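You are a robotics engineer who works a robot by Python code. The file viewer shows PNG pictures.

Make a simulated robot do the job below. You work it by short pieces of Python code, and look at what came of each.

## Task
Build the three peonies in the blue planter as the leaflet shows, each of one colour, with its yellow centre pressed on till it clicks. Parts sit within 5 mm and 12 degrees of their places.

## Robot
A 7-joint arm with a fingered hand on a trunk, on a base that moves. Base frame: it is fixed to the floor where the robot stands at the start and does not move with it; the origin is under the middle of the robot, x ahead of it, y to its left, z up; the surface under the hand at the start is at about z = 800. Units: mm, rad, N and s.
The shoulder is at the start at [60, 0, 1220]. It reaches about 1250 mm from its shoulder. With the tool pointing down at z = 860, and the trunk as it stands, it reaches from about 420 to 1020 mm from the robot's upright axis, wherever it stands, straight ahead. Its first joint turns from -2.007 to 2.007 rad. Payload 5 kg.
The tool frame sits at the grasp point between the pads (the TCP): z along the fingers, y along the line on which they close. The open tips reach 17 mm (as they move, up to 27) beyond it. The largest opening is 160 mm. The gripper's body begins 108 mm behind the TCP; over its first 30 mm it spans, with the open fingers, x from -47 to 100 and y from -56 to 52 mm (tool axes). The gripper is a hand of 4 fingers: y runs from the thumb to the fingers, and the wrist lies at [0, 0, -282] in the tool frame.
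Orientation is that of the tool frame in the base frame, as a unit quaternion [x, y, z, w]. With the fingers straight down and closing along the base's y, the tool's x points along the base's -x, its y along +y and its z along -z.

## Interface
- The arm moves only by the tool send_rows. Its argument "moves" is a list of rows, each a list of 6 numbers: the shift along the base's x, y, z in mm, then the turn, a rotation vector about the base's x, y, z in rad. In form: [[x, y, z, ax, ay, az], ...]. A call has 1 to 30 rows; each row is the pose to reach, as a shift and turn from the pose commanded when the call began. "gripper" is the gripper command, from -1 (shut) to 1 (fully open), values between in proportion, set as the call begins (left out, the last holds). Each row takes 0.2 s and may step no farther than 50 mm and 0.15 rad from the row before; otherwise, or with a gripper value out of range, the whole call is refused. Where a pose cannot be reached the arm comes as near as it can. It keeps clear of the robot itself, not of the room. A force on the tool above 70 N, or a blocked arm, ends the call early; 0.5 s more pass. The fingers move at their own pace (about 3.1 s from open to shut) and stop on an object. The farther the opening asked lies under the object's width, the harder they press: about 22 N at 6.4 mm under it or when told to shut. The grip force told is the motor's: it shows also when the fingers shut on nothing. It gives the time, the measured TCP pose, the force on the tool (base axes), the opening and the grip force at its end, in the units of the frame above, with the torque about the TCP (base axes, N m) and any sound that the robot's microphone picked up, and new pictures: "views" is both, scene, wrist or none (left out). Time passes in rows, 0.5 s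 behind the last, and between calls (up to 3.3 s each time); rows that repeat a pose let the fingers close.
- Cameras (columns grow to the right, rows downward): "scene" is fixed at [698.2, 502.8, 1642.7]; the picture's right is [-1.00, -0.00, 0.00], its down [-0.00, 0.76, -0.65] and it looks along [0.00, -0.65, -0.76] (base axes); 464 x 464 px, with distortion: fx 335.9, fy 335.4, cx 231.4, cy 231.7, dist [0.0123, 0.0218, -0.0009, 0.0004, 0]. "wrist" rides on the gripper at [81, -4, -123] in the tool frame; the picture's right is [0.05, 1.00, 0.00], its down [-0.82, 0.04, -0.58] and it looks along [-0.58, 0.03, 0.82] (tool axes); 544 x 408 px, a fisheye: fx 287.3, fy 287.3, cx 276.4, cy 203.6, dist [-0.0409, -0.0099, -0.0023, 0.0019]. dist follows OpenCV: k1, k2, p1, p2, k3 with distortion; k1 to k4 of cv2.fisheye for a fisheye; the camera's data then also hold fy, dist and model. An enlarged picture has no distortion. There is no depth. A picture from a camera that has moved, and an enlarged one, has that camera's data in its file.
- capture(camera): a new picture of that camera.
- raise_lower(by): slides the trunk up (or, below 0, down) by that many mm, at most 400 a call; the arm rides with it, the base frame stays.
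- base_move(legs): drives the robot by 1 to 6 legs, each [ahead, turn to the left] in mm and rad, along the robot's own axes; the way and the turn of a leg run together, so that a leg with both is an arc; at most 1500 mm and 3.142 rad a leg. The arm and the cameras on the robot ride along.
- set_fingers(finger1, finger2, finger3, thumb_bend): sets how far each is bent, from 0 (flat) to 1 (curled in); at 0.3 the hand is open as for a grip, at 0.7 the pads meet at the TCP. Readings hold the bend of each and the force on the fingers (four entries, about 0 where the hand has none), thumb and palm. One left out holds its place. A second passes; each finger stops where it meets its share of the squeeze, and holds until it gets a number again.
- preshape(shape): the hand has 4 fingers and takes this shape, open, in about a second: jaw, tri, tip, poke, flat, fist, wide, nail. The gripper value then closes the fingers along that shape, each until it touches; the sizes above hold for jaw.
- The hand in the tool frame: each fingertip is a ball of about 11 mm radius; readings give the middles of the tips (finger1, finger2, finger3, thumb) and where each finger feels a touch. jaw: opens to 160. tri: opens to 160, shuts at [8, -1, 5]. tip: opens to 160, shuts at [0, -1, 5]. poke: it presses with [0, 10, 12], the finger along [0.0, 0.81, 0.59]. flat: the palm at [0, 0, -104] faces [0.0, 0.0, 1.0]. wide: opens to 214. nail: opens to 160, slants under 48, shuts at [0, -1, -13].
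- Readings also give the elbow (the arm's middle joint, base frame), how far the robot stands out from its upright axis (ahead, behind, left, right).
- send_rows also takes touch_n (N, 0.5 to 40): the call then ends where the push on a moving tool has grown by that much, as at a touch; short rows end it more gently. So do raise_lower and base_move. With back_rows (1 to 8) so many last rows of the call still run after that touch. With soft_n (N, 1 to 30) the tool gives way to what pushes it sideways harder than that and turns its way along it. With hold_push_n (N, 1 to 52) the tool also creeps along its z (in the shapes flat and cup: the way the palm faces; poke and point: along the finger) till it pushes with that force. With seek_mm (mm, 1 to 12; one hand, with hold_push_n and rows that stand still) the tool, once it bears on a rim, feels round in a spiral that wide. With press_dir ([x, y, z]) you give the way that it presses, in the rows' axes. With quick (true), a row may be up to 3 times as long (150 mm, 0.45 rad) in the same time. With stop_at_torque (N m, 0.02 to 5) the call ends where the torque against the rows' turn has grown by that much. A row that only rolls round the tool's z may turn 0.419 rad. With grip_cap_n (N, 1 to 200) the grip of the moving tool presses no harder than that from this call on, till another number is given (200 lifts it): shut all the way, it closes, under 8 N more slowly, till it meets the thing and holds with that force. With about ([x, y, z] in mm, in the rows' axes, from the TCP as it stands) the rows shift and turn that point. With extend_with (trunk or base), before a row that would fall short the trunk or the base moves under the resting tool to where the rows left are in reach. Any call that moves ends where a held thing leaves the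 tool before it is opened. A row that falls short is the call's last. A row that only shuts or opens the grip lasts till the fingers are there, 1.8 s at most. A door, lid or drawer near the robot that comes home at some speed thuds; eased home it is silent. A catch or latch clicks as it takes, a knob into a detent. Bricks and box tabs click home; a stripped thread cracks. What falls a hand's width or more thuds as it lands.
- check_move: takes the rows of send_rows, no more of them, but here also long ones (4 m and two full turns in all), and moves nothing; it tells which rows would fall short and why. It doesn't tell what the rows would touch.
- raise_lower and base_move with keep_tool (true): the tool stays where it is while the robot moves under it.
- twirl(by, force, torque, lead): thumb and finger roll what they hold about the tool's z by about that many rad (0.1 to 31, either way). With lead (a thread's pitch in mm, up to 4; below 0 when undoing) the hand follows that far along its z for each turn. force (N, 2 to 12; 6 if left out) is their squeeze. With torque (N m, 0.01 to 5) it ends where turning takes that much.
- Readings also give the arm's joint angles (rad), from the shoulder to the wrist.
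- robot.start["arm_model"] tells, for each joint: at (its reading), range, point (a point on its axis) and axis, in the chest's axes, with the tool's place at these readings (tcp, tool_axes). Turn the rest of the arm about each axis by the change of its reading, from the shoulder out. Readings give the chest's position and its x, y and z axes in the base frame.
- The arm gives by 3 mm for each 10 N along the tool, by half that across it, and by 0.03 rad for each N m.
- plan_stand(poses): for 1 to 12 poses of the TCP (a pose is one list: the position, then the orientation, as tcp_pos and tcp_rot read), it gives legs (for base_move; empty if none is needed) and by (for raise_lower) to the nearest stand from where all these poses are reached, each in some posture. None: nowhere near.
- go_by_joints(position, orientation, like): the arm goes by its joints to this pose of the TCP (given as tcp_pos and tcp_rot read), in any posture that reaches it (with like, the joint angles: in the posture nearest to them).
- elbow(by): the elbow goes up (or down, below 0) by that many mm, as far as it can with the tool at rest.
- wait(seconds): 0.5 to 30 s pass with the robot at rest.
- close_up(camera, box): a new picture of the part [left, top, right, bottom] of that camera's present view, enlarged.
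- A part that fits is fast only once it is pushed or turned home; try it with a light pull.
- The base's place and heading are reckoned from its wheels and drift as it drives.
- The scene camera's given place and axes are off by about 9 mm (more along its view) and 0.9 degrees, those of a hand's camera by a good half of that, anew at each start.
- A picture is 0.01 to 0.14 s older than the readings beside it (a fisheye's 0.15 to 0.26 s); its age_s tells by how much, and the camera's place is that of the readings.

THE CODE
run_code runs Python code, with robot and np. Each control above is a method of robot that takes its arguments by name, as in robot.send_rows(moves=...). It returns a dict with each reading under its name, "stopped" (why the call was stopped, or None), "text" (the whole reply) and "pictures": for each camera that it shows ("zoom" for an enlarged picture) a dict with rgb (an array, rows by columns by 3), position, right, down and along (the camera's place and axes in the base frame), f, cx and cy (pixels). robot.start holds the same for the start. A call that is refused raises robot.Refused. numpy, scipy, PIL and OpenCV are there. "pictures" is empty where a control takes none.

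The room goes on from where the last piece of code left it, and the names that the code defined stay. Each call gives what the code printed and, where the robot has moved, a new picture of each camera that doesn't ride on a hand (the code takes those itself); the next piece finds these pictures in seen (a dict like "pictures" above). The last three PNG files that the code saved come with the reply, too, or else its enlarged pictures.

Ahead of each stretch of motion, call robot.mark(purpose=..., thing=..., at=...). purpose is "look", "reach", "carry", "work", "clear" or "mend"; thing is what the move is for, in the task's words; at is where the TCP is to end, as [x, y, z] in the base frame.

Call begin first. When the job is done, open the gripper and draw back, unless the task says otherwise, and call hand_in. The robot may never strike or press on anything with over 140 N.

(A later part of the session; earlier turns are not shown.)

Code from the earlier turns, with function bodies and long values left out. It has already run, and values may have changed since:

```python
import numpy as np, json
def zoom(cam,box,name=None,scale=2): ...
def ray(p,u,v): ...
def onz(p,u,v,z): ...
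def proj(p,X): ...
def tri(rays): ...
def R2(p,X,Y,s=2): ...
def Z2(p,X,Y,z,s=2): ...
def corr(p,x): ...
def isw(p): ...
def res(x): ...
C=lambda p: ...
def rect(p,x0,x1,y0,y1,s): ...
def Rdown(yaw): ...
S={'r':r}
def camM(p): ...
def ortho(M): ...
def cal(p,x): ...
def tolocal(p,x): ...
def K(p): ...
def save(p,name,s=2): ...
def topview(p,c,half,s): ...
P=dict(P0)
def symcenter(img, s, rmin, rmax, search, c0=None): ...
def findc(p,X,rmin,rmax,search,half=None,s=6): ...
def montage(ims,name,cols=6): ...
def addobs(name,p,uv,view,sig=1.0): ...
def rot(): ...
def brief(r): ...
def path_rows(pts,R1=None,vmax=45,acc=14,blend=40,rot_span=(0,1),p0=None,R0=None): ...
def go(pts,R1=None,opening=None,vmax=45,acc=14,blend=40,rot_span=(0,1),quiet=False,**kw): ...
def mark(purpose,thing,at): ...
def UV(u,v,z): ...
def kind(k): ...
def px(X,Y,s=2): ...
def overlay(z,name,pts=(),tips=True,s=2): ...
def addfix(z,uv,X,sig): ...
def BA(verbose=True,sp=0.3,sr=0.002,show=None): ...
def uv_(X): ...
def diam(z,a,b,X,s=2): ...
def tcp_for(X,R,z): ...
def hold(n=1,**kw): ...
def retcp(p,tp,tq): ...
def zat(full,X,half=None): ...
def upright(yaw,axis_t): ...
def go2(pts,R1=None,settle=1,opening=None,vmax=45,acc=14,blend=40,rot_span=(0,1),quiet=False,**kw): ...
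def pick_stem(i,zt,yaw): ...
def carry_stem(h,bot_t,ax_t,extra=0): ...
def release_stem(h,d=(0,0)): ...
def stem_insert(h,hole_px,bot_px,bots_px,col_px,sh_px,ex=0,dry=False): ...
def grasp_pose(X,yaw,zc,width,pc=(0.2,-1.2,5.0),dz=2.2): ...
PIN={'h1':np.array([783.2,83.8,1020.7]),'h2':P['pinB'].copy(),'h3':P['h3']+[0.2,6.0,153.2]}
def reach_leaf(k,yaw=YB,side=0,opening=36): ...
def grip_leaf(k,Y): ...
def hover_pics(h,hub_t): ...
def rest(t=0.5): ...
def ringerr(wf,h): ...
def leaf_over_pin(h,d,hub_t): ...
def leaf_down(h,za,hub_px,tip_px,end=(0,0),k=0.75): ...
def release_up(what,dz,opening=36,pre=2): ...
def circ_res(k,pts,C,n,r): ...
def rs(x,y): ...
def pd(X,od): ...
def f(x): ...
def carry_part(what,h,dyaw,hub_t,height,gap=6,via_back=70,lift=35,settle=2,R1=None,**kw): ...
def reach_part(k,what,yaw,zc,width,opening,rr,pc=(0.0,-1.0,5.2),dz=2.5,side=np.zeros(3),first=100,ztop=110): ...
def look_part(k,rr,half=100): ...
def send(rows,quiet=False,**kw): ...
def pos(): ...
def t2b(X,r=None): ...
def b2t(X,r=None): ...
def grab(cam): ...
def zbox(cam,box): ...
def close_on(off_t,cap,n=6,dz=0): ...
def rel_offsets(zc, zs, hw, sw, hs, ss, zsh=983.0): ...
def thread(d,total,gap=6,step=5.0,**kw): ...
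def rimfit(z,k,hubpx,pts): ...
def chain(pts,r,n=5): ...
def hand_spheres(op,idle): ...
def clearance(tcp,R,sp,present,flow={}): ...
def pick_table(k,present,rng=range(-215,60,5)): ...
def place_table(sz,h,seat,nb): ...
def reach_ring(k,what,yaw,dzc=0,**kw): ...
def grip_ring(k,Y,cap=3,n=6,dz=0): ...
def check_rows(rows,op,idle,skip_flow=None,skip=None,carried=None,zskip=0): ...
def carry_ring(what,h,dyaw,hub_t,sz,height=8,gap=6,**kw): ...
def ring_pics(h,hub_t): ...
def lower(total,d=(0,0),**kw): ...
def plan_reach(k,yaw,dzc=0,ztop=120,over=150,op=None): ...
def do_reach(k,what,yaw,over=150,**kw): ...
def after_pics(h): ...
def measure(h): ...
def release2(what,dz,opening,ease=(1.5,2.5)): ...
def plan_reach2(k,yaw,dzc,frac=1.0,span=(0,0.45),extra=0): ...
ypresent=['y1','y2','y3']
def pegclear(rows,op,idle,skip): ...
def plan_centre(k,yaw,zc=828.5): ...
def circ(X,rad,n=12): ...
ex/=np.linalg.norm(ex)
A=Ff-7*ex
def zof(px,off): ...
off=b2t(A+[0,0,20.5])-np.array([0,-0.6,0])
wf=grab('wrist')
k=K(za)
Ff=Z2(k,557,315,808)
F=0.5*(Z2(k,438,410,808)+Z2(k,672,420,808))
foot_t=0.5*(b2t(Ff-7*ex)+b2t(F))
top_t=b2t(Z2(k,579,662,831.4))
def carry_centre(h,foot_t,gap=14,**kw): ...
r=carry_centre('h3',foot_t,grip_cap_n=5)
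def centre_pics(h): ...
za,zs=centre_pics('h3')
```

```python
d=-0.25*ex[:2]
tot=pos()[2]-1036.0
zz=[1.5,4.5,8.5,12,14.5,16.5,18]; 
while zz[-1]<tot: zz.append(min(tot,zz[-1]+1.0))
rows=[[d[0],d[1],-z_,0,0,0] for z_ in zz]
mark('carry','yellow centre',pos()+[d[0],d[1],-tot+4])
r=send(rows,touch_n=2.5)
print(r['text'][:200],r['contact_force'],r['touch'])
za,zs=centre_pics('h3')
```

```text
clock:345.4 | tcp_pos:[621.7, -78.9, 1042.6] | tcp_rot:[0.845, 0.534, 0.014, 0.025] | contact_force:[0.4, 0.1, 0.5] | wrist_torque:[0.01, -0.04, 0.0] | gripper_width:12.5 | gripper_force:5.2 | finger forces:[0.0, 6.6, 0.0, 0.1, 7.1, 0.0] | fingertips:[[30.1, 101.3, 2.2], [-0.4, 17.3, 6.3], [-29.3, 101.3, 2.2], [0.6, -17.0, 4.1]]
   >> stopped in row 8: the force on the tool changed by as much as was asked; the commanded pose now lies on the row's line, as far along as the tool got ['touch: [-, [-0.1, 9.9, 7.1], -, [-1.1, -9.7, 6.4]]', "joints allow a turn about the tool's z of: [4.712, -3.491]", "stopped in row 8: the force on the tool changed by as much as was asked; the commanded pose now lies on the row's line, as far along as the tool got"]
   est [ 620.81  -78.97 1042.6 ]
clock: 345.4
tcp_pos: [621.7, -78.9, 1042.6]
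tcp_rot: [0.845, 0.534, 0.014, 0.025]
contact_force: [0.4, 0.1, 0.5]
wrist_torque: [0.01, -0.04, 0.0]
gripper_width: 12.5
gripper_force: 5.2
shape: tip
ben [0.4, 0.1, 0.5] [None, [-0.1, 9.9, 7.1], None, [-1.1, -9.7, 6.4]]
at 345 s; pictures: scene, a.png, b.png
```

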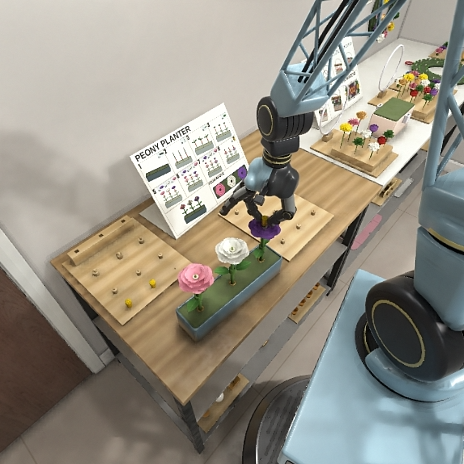

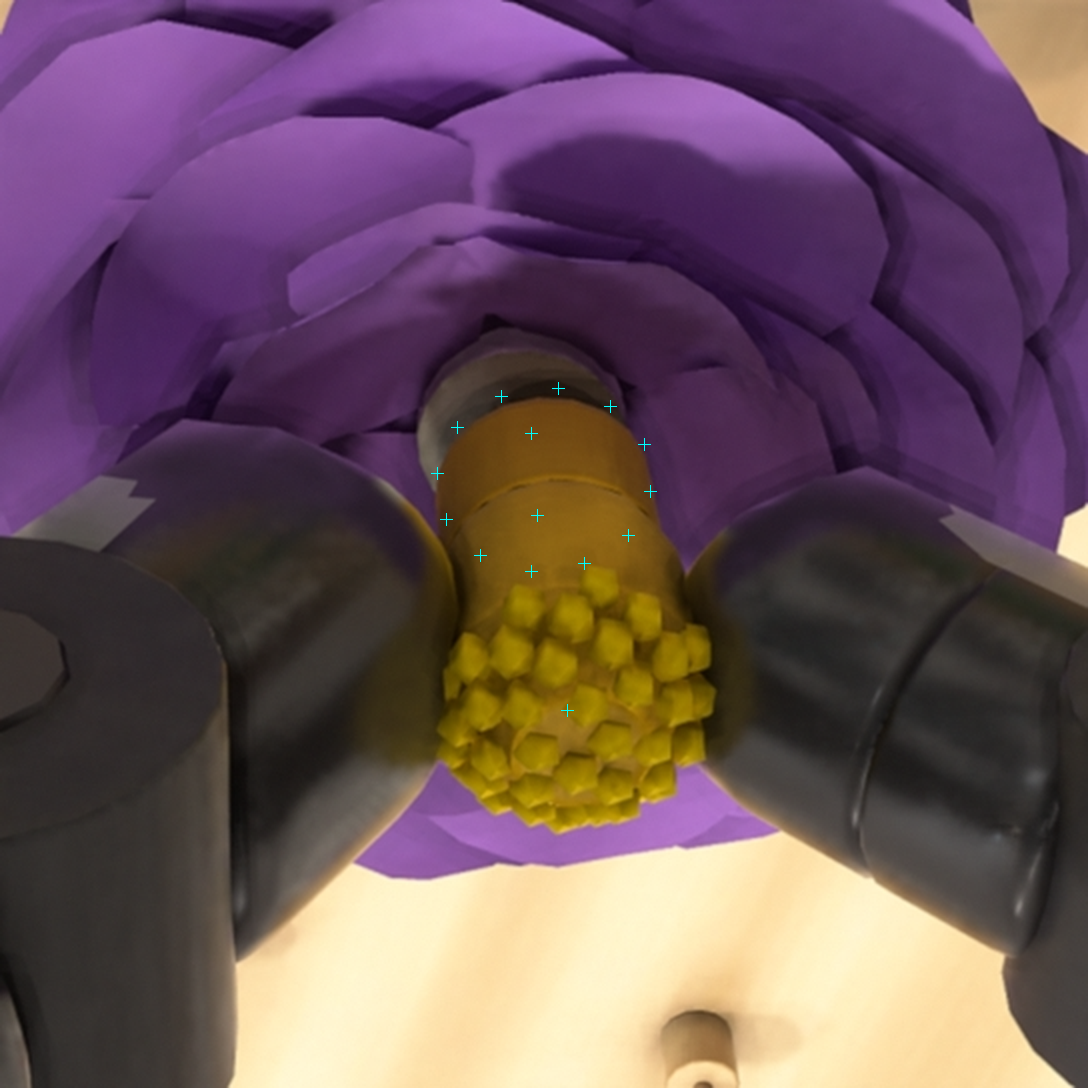

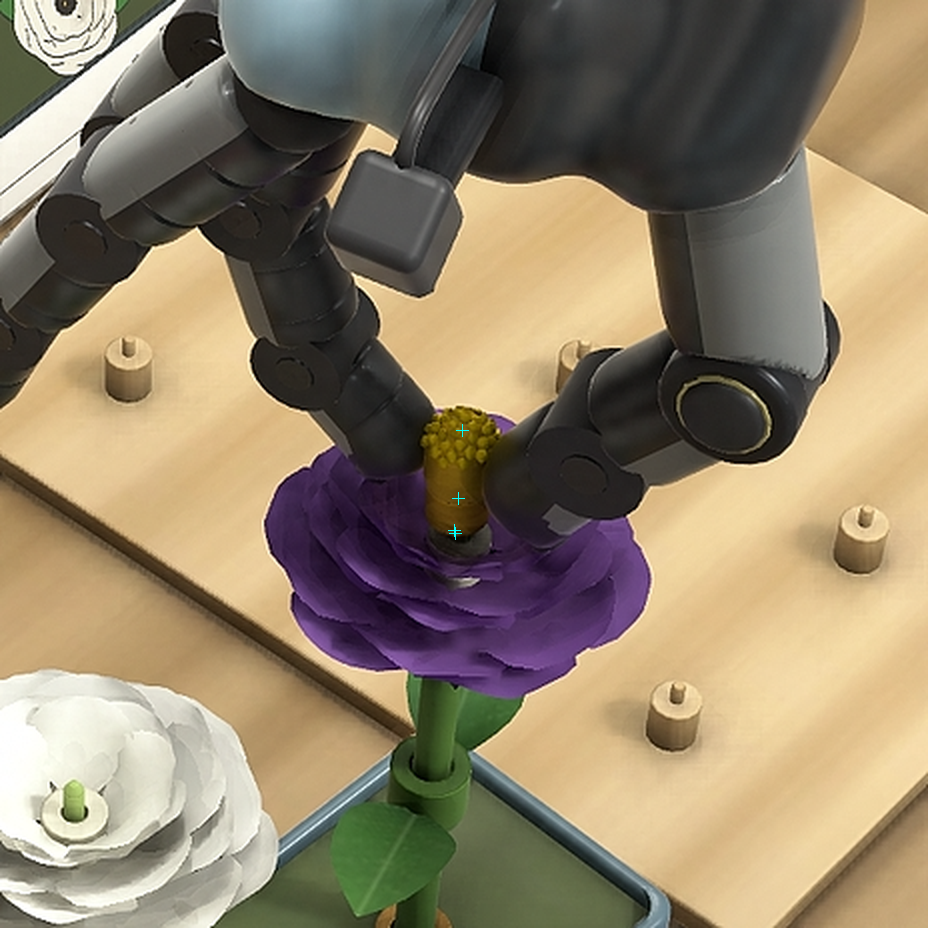

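```python
mark('clear','yellow centre',pos()+[0,0,18])
rows=[[0,0,0,0,0,0],[0,0,0.5,0,0,0],[0,0,4,0,0,0],[0,0,10,0,0,0],[0,0,15.5,0,0,0],[0,0,18,0,0,0]]
r=send(rows,gripper=22/80-1)
def top_pics(h):
    wf=grab('wrist'); sf=grab('scene'); F=PIN[h]-[0,0,10.2]
    za=zat(wf,PIN[h]+[0,0,6],60); overlay(za,'a.png',[F+[0,0,23.4]]+circ(F,7))
    zs=zat(sf,PIN[h]+[0,0,10]); overlay(zs,'b.png',[F+[0,0,23.4],F+[0,7,0]],tips=False)
    return za,zs
za,zs=top_pics('h3')
```

```text
clock:347.9 | tcp_pos:[621.0, -77.6, 1060.5] | tcp_rot:[0.845, 0.534, 0.014, 0.025] | contact_force:[0.3, 1.0, 0.2] | wrist_torque:[-0.01, 0.0, -0.02] | gripper_width:21.0 | gripper_force:0.0 | finger forces:[0.1, 0.0, 0.1, 0.0, 0.0, 0.1] | fingertips:[[30.3, 124.4, -15.2], [0.0, 21.1, 7.5], [-30.0, 124.3, -14.8], [0.4, -24.3, 4.0]]
   >> None ["joints allow a turn about the tool's z of: [4.712, -3.491]"]
   est [ 620.87  -78.56 1060.57]
at 348 s; pictures: scene, a.png, b.png
```

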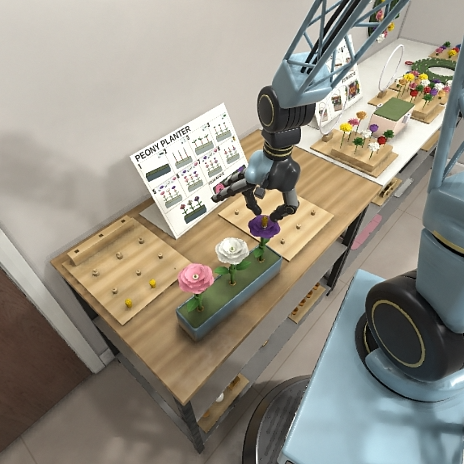

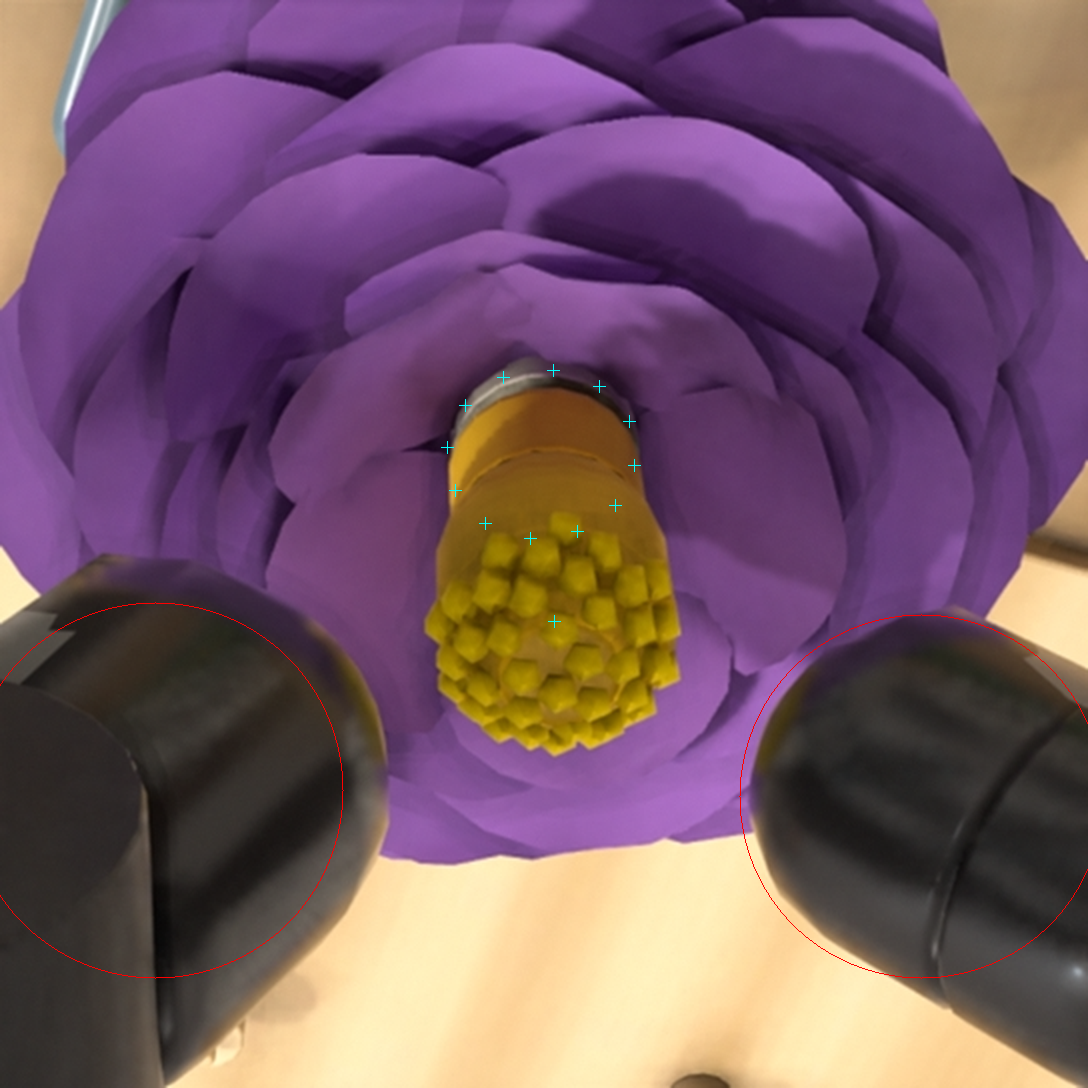

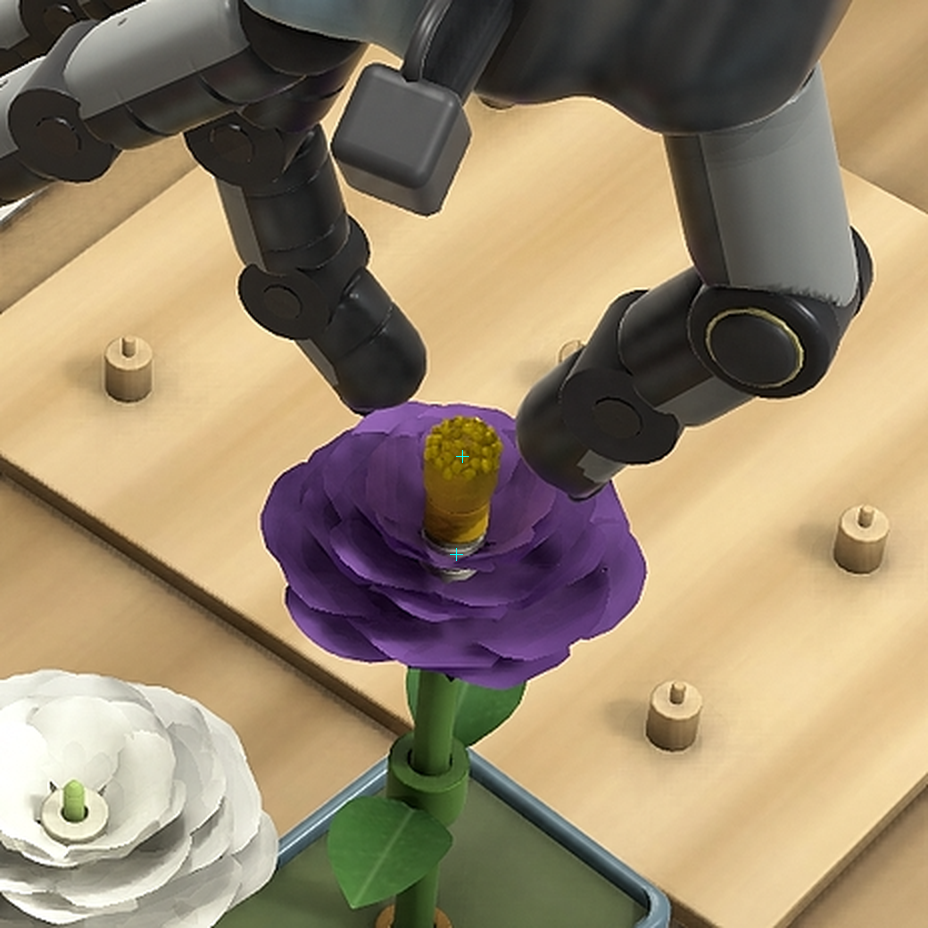

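```python
def yaw_of(R):
    x=R.apply([1,0,0]); return np.degrees(np.arctan2(-x[1],-x[0]))
def press(h,ax,fmax=15,zend=1044.0,zc=1055.5):
    R1=Rdown(yaw_of(rot())); rv=(R1*rot().inv()).as_rotvec()
    t=np.array([ax[0],ax[1],0])-R1.apply([0,-1,17]); d=(t-pos())[:2]; z0=pos()[2]
    rows=[[d[0]*.5,d[1]*.5,0,*(rv*.5)],[d[0],d[1],-0.5,*rv],[d[0],d[1],min(-1,(zc-z0)*0.5),*rv],[d[0],d[1],min(-1.5,zc-z0),*rv]]
    z=rows[-1][2]
    while z0+z>zend: z-=1.0; rows.append([d[0],d[1],z,*rv])
    mark('work','yellow centre',[t[0],t[1],1051])
    r=send(rows,gripper=-1,grip_cap_n=12,touch_n=fmax)
    print([l for l in r['text'].split('\n') if 'sound' in l.lower() or 'click' in l.lower()], [k for k in r.keys() if 'sound' in k.lower()])
    return r
print(yaw_of(rot()))
r=press('h3',PIN['h3'][:2]+[-0.1,0.0])
print(r['text'])
za,zs=top_pics('h3')
```

```text
-115.42308908406952
clock:351.0 | tcp_pos:[622.2, -79.9, 1054.6] | tcp_rot:[0.845, 0.535, 0.0, 0.002] | contact_force:[0.3, -0.9, 5.8] | wrist_torque:[0.03, 0.03, 0.03] | gripper_width:0.0 | gripper_force:5.2 | finger forces:[0.1, 0.0, 0.1, 0.1, 7.4, 0.0] | fingertips:[[30.0, 108.4, -2.4], [-0.6, 4.9, 6.0], [-30.3, 107.8, -2.2], [0.0, -11.7, 3.4]]
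   >> stopped in row 13: the force on the tool changed by as much as was asked; the commanded pose now lies on the row's line, as far along as the tool got ['touch: [-, -, -, [-0.1, -4.8, 10.1]]', "joints allow a turn about the tool's z of: [4.712, -3.491]", 'heard: snap', "stopped in row 13: the force on the tool changed by as much as was asked; the commanded pose now lies on the row's line, as far along as the tool got"]
   est [ 621.9   -79.81 1054.6 ]
[] []
clock: 351.0
tcp_pos: [622.2, -79.9, 1054.6]
tcp_rot: [0.845, 0.535, 0.0, 0.002]
contact_force: [0.3, -0.9, 5.8]
wrist_torque: [0.03, 0.03, 0.03]
gripper_width: 0.0
gripper_force: 5.2
shape: tip
bend: [0.16, 0.72, 0.17, 0.71]
finger forces: [0.1, 0.0, 0.1, 0.1, 7.4, 0.0]
fingertips: [[30.0, 108.4, -2.4], [-0.6, 4.9, 6.0], [-30.3, 107.8, -2.2], [0.0, -11.7, 3.4]]
touch: [-, -, -, [-0.1, -4.8, 10.1]]
joint angles: [0.614, 0.178, 0.075, 2.396, -0.01, 0.552, -0.606]
elbow: [464.0, 172.8, 1702.8]
joints allow a turn about the tool's z of: [4.712, -3.491]
trunk travel left (down, up): [-575.0, 415.0]
robot x, y, heading: [352.9, 326.0, -0.517]
stands out: [559.0, 309.0, 350.0, 350.0]
chest position: [365.4, 314.7, 1222.0]
chest axes: [[0.8701, -0.4928, -0.0141], [0.4928, 0.8701, 0.0001], [0.0122, -0.007, 0.9999]]
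heard: snap
stopped in row 13: the force on the tool changed by as much as was asked; the commanded pose now lies on the row's line, as far along as the tool got
at 351 s; pictures: scene, a.png, b.png
```

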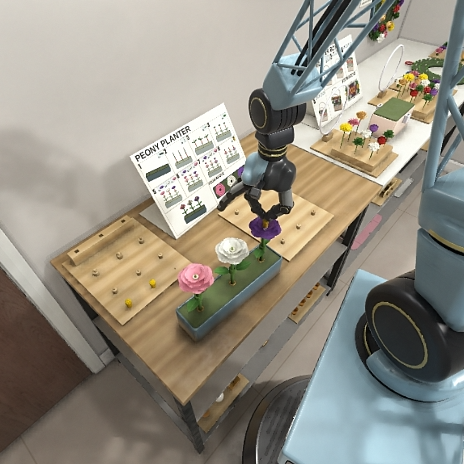

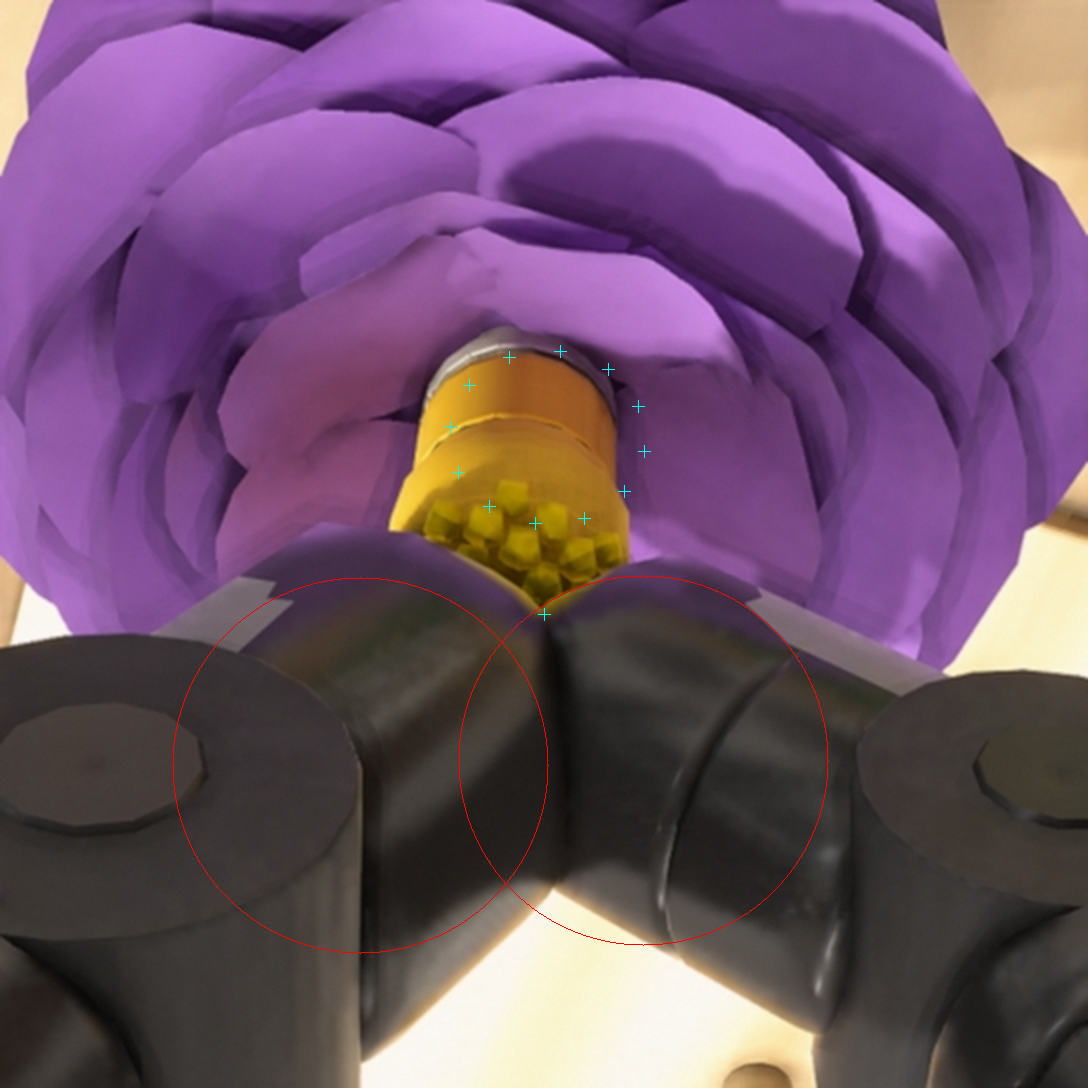

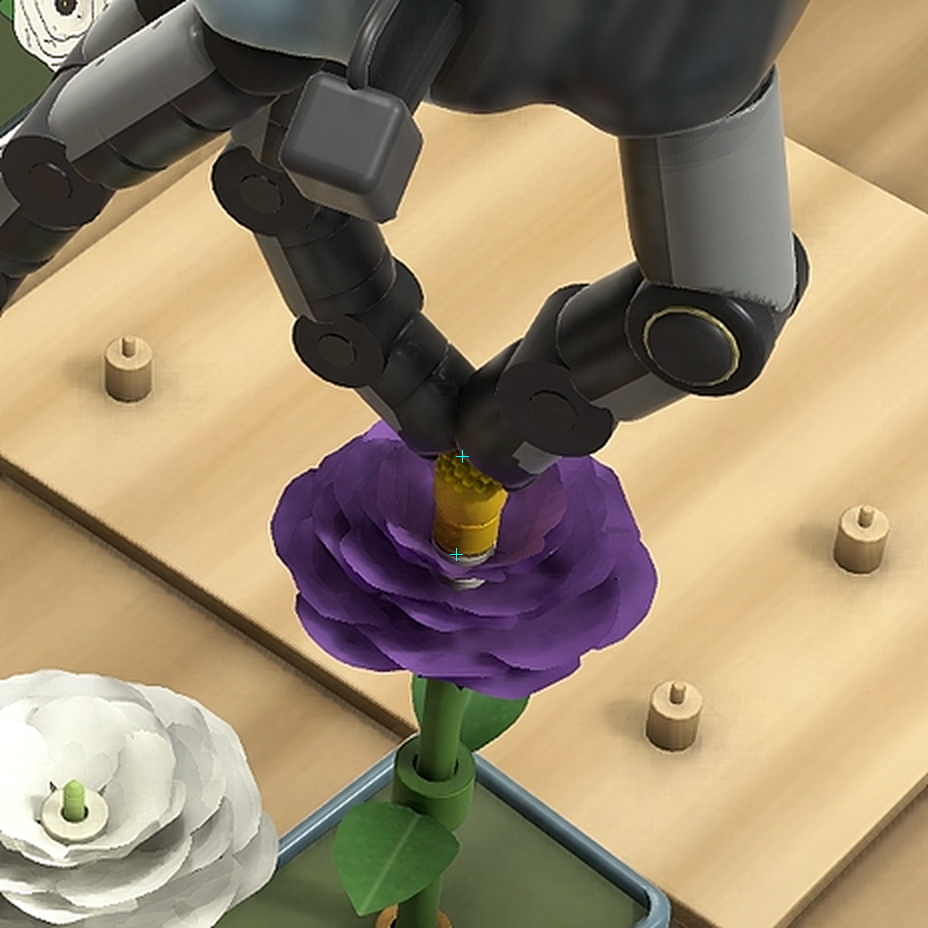

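```python
mark('clear','yellow centre',pos()+[0,0,30])
r=send([[0,0,3,0,0,0],[0,0,10,0,0,0],[0,0,20,0,0,0],[0,0,27,0,0,0],[0,0,30,0,0,0]])
print(r.get('heard'))
```

```text
clock:352.5 | tcp_pos:[621.7, -78.3, 1082.5] | tcp_rot:[0.845, 0.535, 0.002, -0.002] | contact_force:[0.5, -0.4, -0.2] | wrist_torque:[0.0, 0.02, -0.01] | gripper_width:0.0 | gripper_force:12.2 | finger forces:[0.0, 0.0, 0.0, 0.0, 0.1, 0.1] | fingertips:[[29.9, 99.7, 0.3], [-0.6, 4.9, 6.0], [-30.0, 102.0, 0.4], [0.3, -10.2, 3.2]]
   >> None ["joints allow a turn about the tool's z of: [4.712, -3.491]"]
   est [ 621.84  -79.36 1083.97]
None
at 352 s; pictures: scene
```

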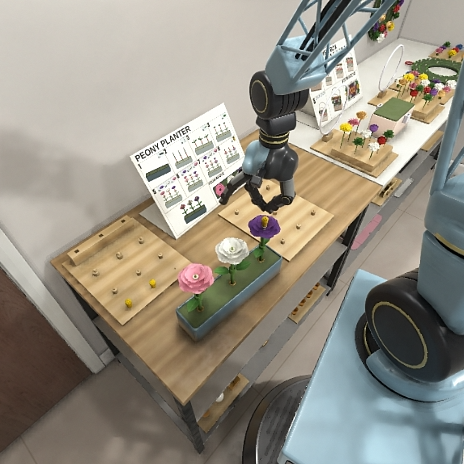

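```python
za,zs=top_pics('h3')
```

```text
at 352 s; pictures: a.png, b.png
```

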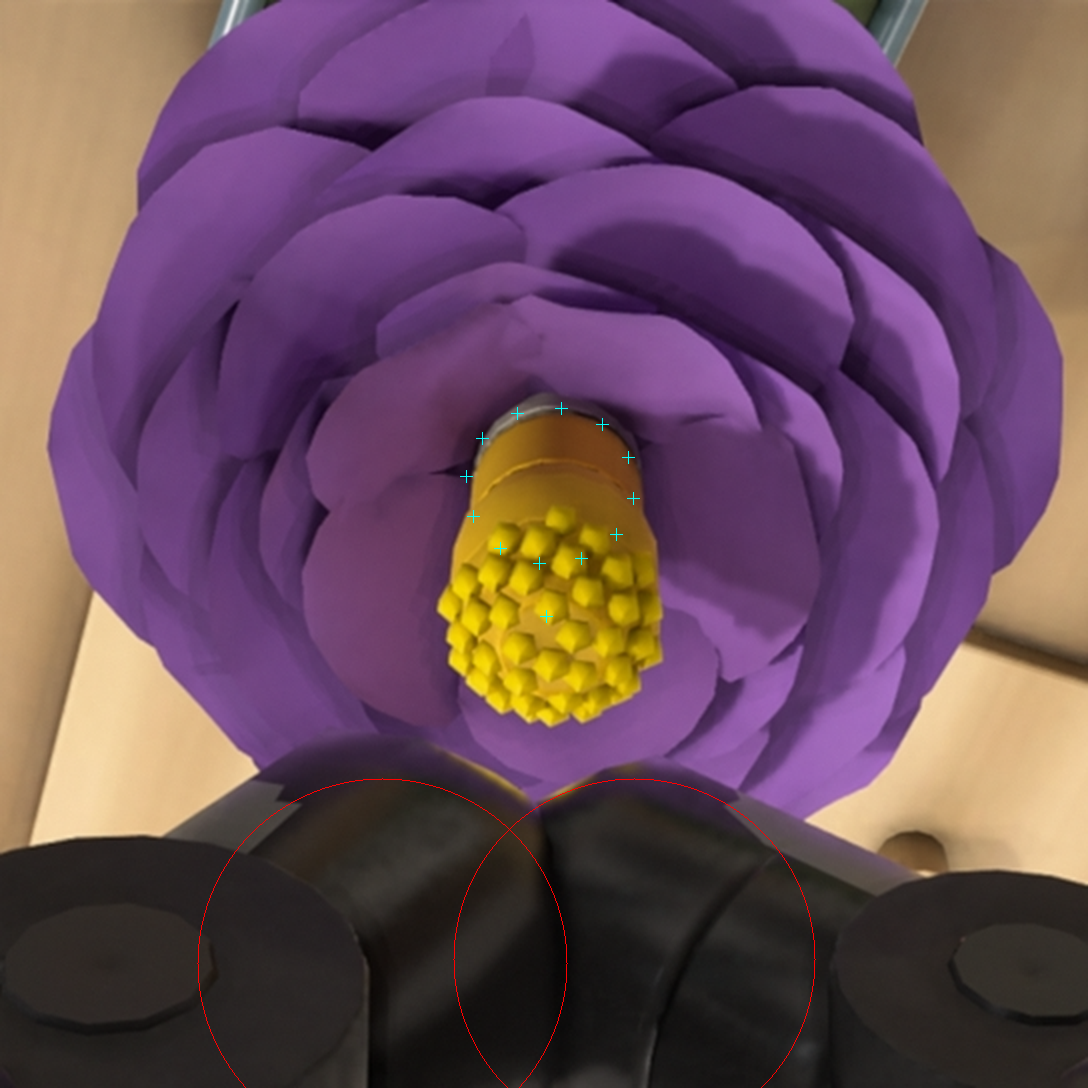

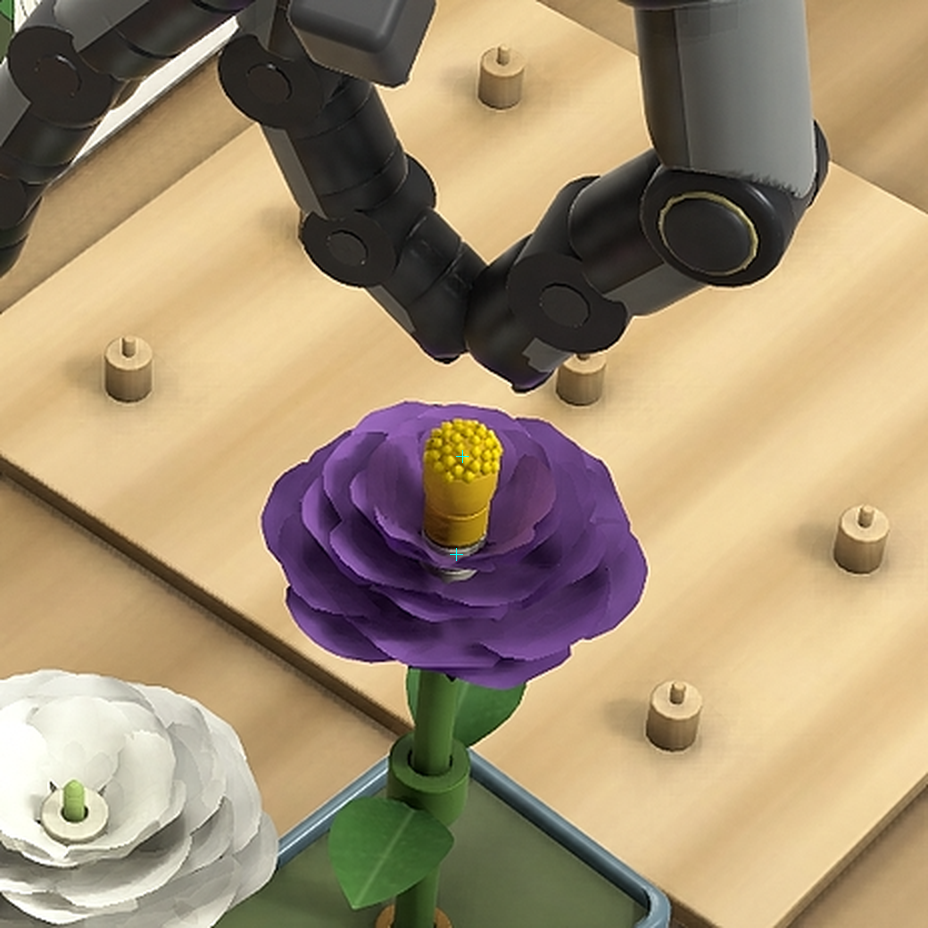

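```python
P['y2']=np.array([933.9,-19.9,830.0]); P['y1']=np.array([989.0,44.9,830.0])
def plan_centre(k,yaw,zc=829.3):
    g,Rg=grasp_pose(P[k],yaw,zc,16,pc=(0.0,-0.6,5.0),dz=2.2)
    p=pos(); dirn=g-p; dirn[2]=0; L=np.linalg.norm(dirn); dirn/=L
    rows=path_rows([p+dirn*(L-95)+[0,0,3],g+[0,0,110],g+[0,0,40],g],Rg,42,10,[55,55,20],(0.0,0.65))
    return (rows+[rows[-1]]*2)[:30],g
rows,g=plan_centre('y2',-115)
w1,w2=check_rows(rows,32,1),pegclear(rows,32,1,'y2'); print(w1,w2); assert w1[0]>15 and w2[0]>8
mark('reach','yellow centre',g)
r=send(rows,gripper=32/80-1)
```

```text
(np.float64(36.0), 'flh3', 0) (np.float64(15.1), 'sep2')
clock:356.0 | tcp_pos:[933.6, -21.2, 831.9] | tcp_rot:[0.842, 0.538, 0.015, 0.027] | contact_force:[0.3, 0.0, -0.2] | wrist_torque:[-0.01, 0.03, 0.01] | gripper_width:32.6 | gripper_force:0.1 | finger forces:[0.0, 0.0, 0.1, 0.0, 0.0, 0.1] | fingertips:[[30.0, 124.4, -14.8], [0.8, 27.1, 5.7], [-29.5, 121.6, -13.0], [-0.3, -29.1, 3.8]]
   >> None ['mean force: [-0.2, 0.08, -0.05]', "joints allow a turn about the tool's z of: [4.189, -3.84]"]
   est [934.01 -20.38 833.6 ]
at 356 s; pictures: scene
```

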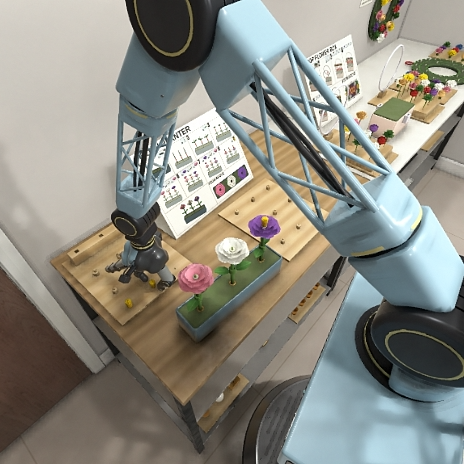

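```python
def look_centre(k):
    wf=grab('wrist'); X=P[k]; za=zat(wf,X-[0,0,8],56); overlay(za,'a.png',[X+[0,0,1.4]]+circ(X-[0,0,22],7)); return za
za=look_centre('y2')
```

```text
at 356 s; pictures: a.png
```

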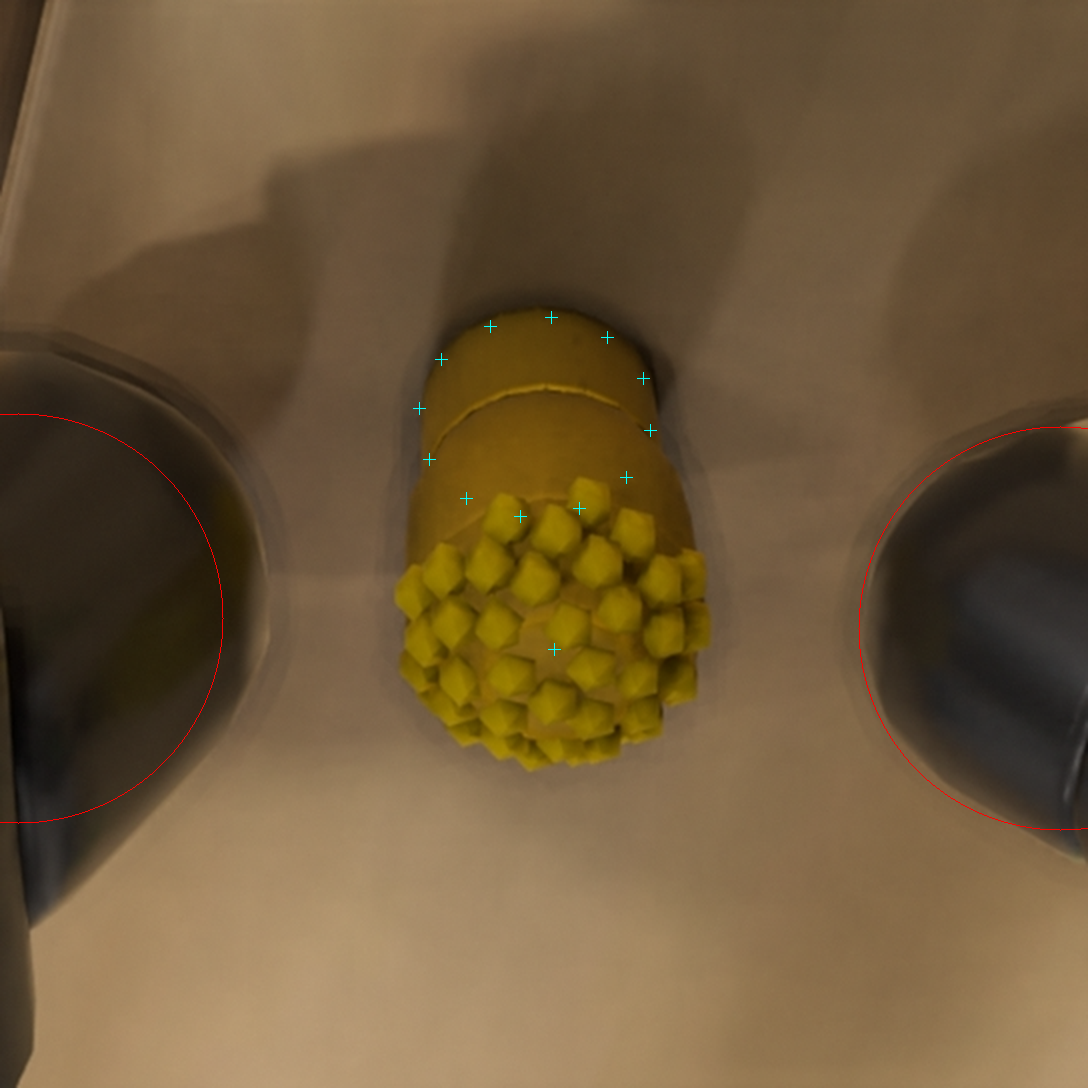

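```python
S['est']=np.array([933.8,-20.8,832.0])
wf=grab('wrist'); za2=zat(wf,P['y2']-[0,0,8],56)
k=K(za); k['position']=np.array(k['position'])+(S['est']-np.array([934.01,-20.38,833.6]))
ex=rot().apply([1,0,0]); ex[2]=0; ex/=np.linalg.norm(ex)
F=0.5*(Z2(k,423,404,808)+Z2(k,660,414,808)); Ff=Z2(k,545,308,808); A=Ff-7*ex
print(F,A,'dia',np.linalg.norm(Z2(k,423,404,808)-Z2(k,660,414,808)))
off=b2t(A+[0,0,18.7])-np.array([0,0.2,0]); print(off)
r=close_on(off*0.9,3,n=6,dz=2.5)
print(r['touch'],r['fingertips'],pos())
wf=grab('wrist'); za=zat(wf,A+[0,0,14],56); overlay(za,'a.png',[A+[0,0,23.4]]+circ(A,7))
```

```text
[934.63 -18.92 808.  ] [934.45 -19.04 808.  ] dia 14.111442191339949
[ 1.89 -0.68  5.27]
clock:357.7 | tcp_pos:[933.4, -19.0, 834.3] | tcp_rot:[0.842, 0.538, 0.015, 0.027] | contact_force:[0.3, 0.1, 0.6] | wrist_torque:[0.02, 0.02, 0.0] | gripper_width:11.4 | gripper_force:3.1 | finger forces:[0.0, 2.9, 0.0, 0.0, 3.2, 0.0] | fingertips:[[30.2, 116.6, -8.3], [-0.2, 18.2, 6.2], [-29.7, 117.9, -9.1], [-0.6, -17.8, 4.0]]
   >> None ['mean force: [0.02, -0.18, 0.17]', 'touch: [-, [1.4, 10.3, 6.6], -, [-0.1, -6.7, 5.9]]', "joints allow a turn about the tool's z of: [4.189, -3.84]"]
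   est [933.79 -19.   834.44]
[None, [1.4, 10.3, 6.6], None, [-0.1, -6.7, 5.9]] [[30.2, 116.6, -8.3], [-0.2, 18.2, 6.2], [-29.7, 117.9, -9.1], [-0.6, -17.8, 4.0]] [933.79 -19.   834.44]
at 358 s; pictures: scene, a.png
```

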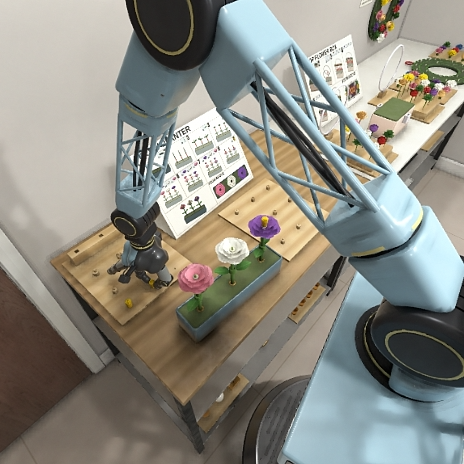

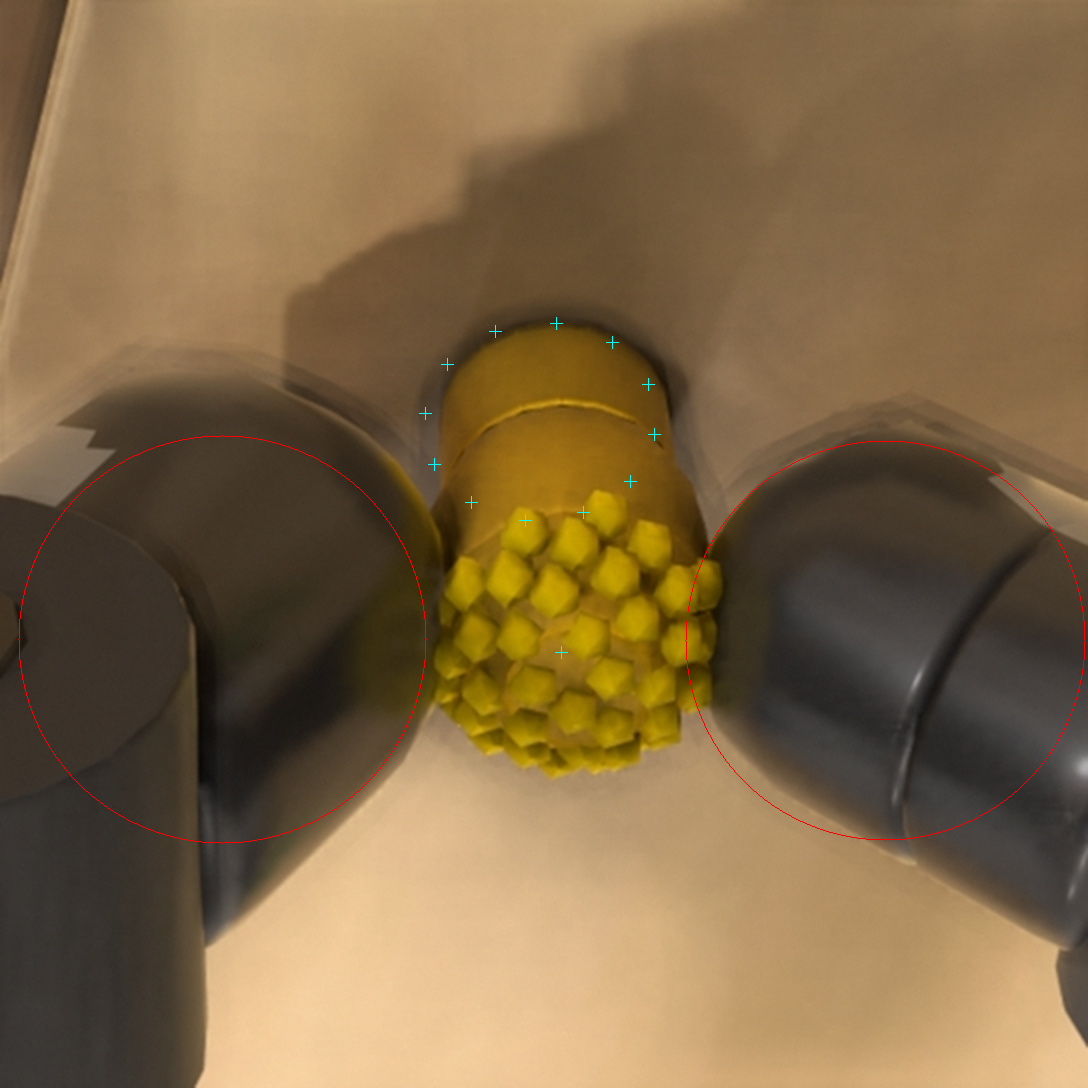

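```python
k=K(za)
Ff=Z2(k,560,325,808); F=0.5*(Z2(k,441,420,808)+Z2(k,672,430,808)); print(b2t(Ff-7*ex),b2t(F))
foot_t=0.5*(b2t(Ff-7*ex)+b2t(F)); top_t=b2t(Z2(k,575,650,831.4)); print('foot',foot_t,'top',top_t,'axis in base',rot().apply(top_t-foot_t))
ypresent.remove('y2')
r=carry_centre('h2',foot_t,gap=15,grip_cap_n=5)
```

```text
[ 0.17 -0.17 26.48] [ 0.27 -0.01 26.49]
foot [ 0.22 -0.09 26.48] top [0.39 1.18 3.12] axis in base [-0.05  0.3  23.4 ]
18 rows, clearance (np.float64(25.7), 'flh2', 13)
clock:361.7 | tcp_pos:[700.9, 1.4, 1063.6] | tcp_rot:[0.843, 0.537, 0.015, 0.027] | contact_force:[0.3, -0.1, 0.2] | wrist_torque:[0.0, -0.02, 0.0] | gripper_width:11.8 | gripper_force:4.9 | finger forces:[0.0, 4.8, 0.1, 0.1, 5.0, 0.0] | fingertips:[[30.1, 105.9, -0.5], [-0.2, 18.2, 6.2], [-30.0, 100.9, 2.1], [-0.6, -17.8, 4.0]]
   >> None ['mean force: [0.1, 0.19, -0.54]', 'touch: [-, [1.3, 9.1, 4.6], -, [0.0, -7.5, 5.0]]', "joints allow a turn about the tool's z of: [3.491, -3.84]"]
   est [ 701.07    1.64 1062.44]
at 362 s; pictures: scene
```

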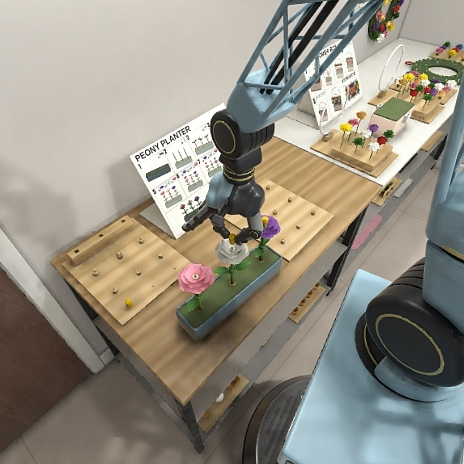

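```python
za,zs=centre_pics('h2')
```

```text
at 362 s; pictures: a.png, b.png
```

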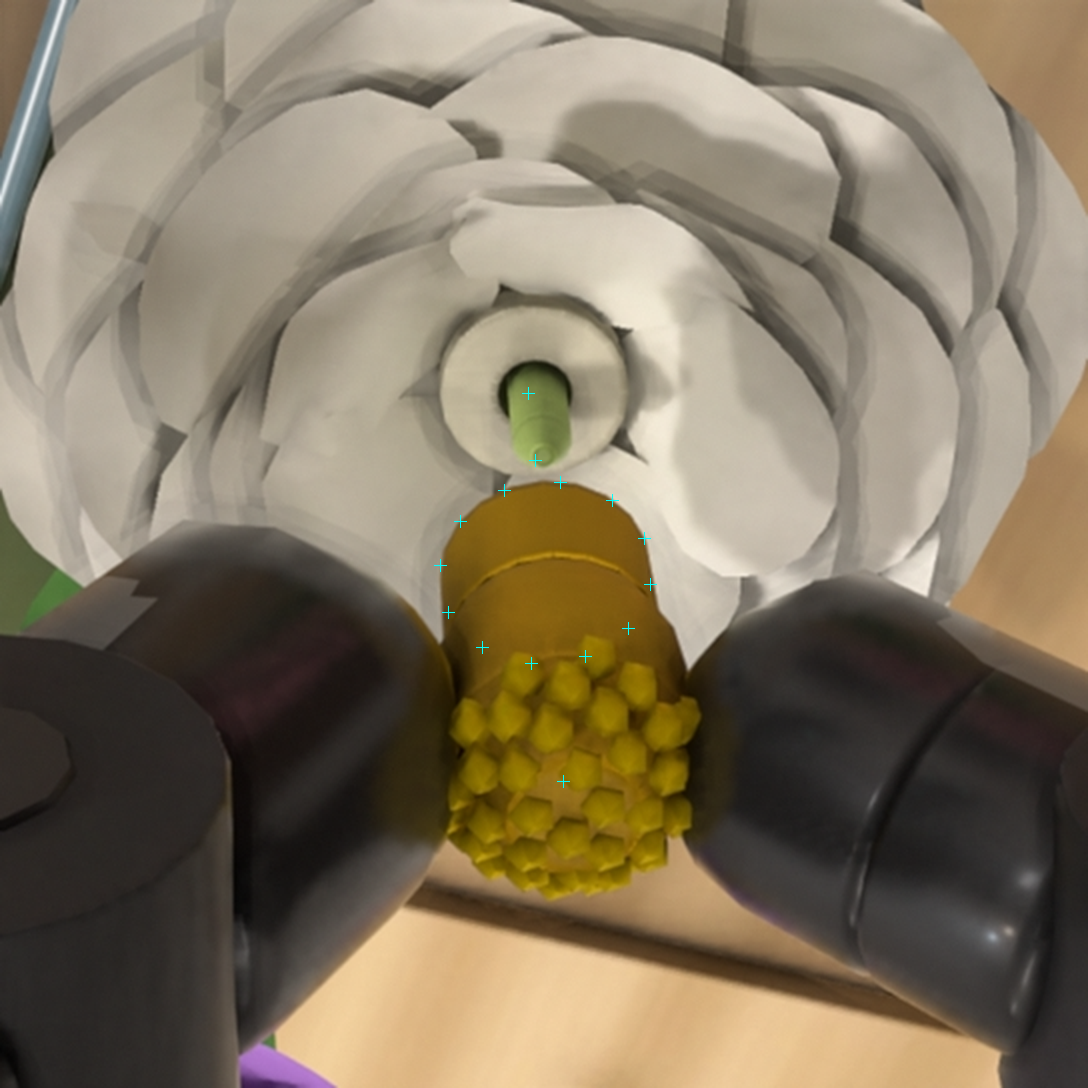

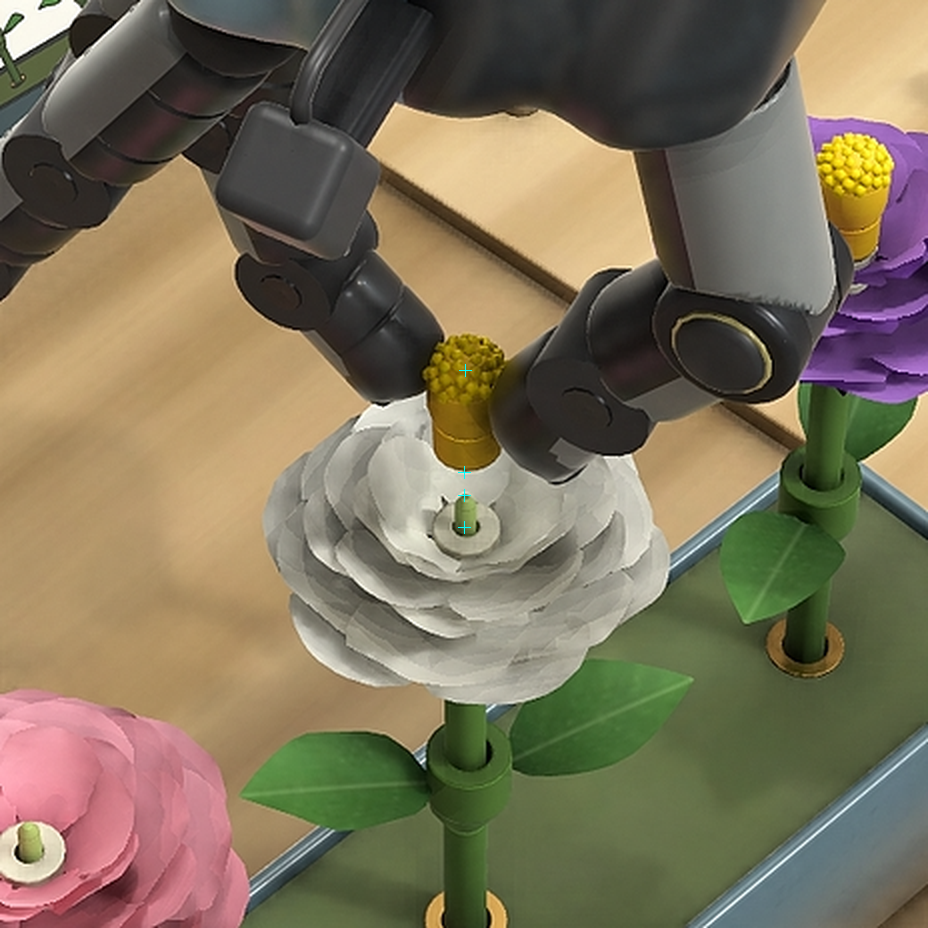

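```python
ey=rot().apply([0,1,0]); ey[2]=0; ey/=np.linalg.norm(ey)
def put_centre(d,zmin=1041.5):
    tot=pos()[2]-zmin; z1=pos()[2]-1046
    zz=[1.5,4.5,8.5,12,z1-1.5,z1]
    while zz[-1]<tot: zz.append(min(tot,zz[-1]+0.8))
    rows=[[d[0],d[1],-z_,0,0,0] for z_ in zz]
    mark('carry','yellow centre',pos()+[d[0],d[1],-tot+1])
    r=send(rows,touch_n=2.5); print(r['contact_force'],r['touch'],r.get('heard')); return r
r=put_centre((0.3*ex+0.3*ey)[:2])
za,zs=centre_pics('h2')
```

```text
clock:364.8 | tcp_pos:[701.8, 2.0, 1042.7] | tcp_rot:[0.842, 0.538, 0.015, 0.027] | contact_force:[-0.6, -0.2, 2.6] | wrist_torque:[0.02, 0.0, 0.0] | gripper_width:12.1 | gripper_force:5.3 | finger forces:[0.0, 6.3, 0.0, 0.0, 8.1, 0.0] | fingertips:[[30.1, 105.9, -0.5], [-0.2, 18.2, 6.2], [-30.0, 100.9, 2.1], [-0.6, -17.8, 4.0]]
   >> stopped in row 12: the force on the tool changed by as much as was asked; the commanded pose now lies on the row's line, as far along as the tool got ['touch: [-, [-0.5, 11.6, 7.2], -, [0.5, -9.4, 7.1]]', "joints allow a turn about the tool's z of: [4.538, -3.84]", "stopped in row 12: the force on the tool changed by as much as was asked; the commanded pose now lies on the row's line, as far along as the tool got"]
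   est [ 701.64    1.89 1042.7 ]
[-0.6, -0.2, 2.6] [None, [-0.5, 11.6, 7.2], None, [0.5, -9.4, 7.1]] None
at 365 s; pictures: scene, a.png, b.png
```

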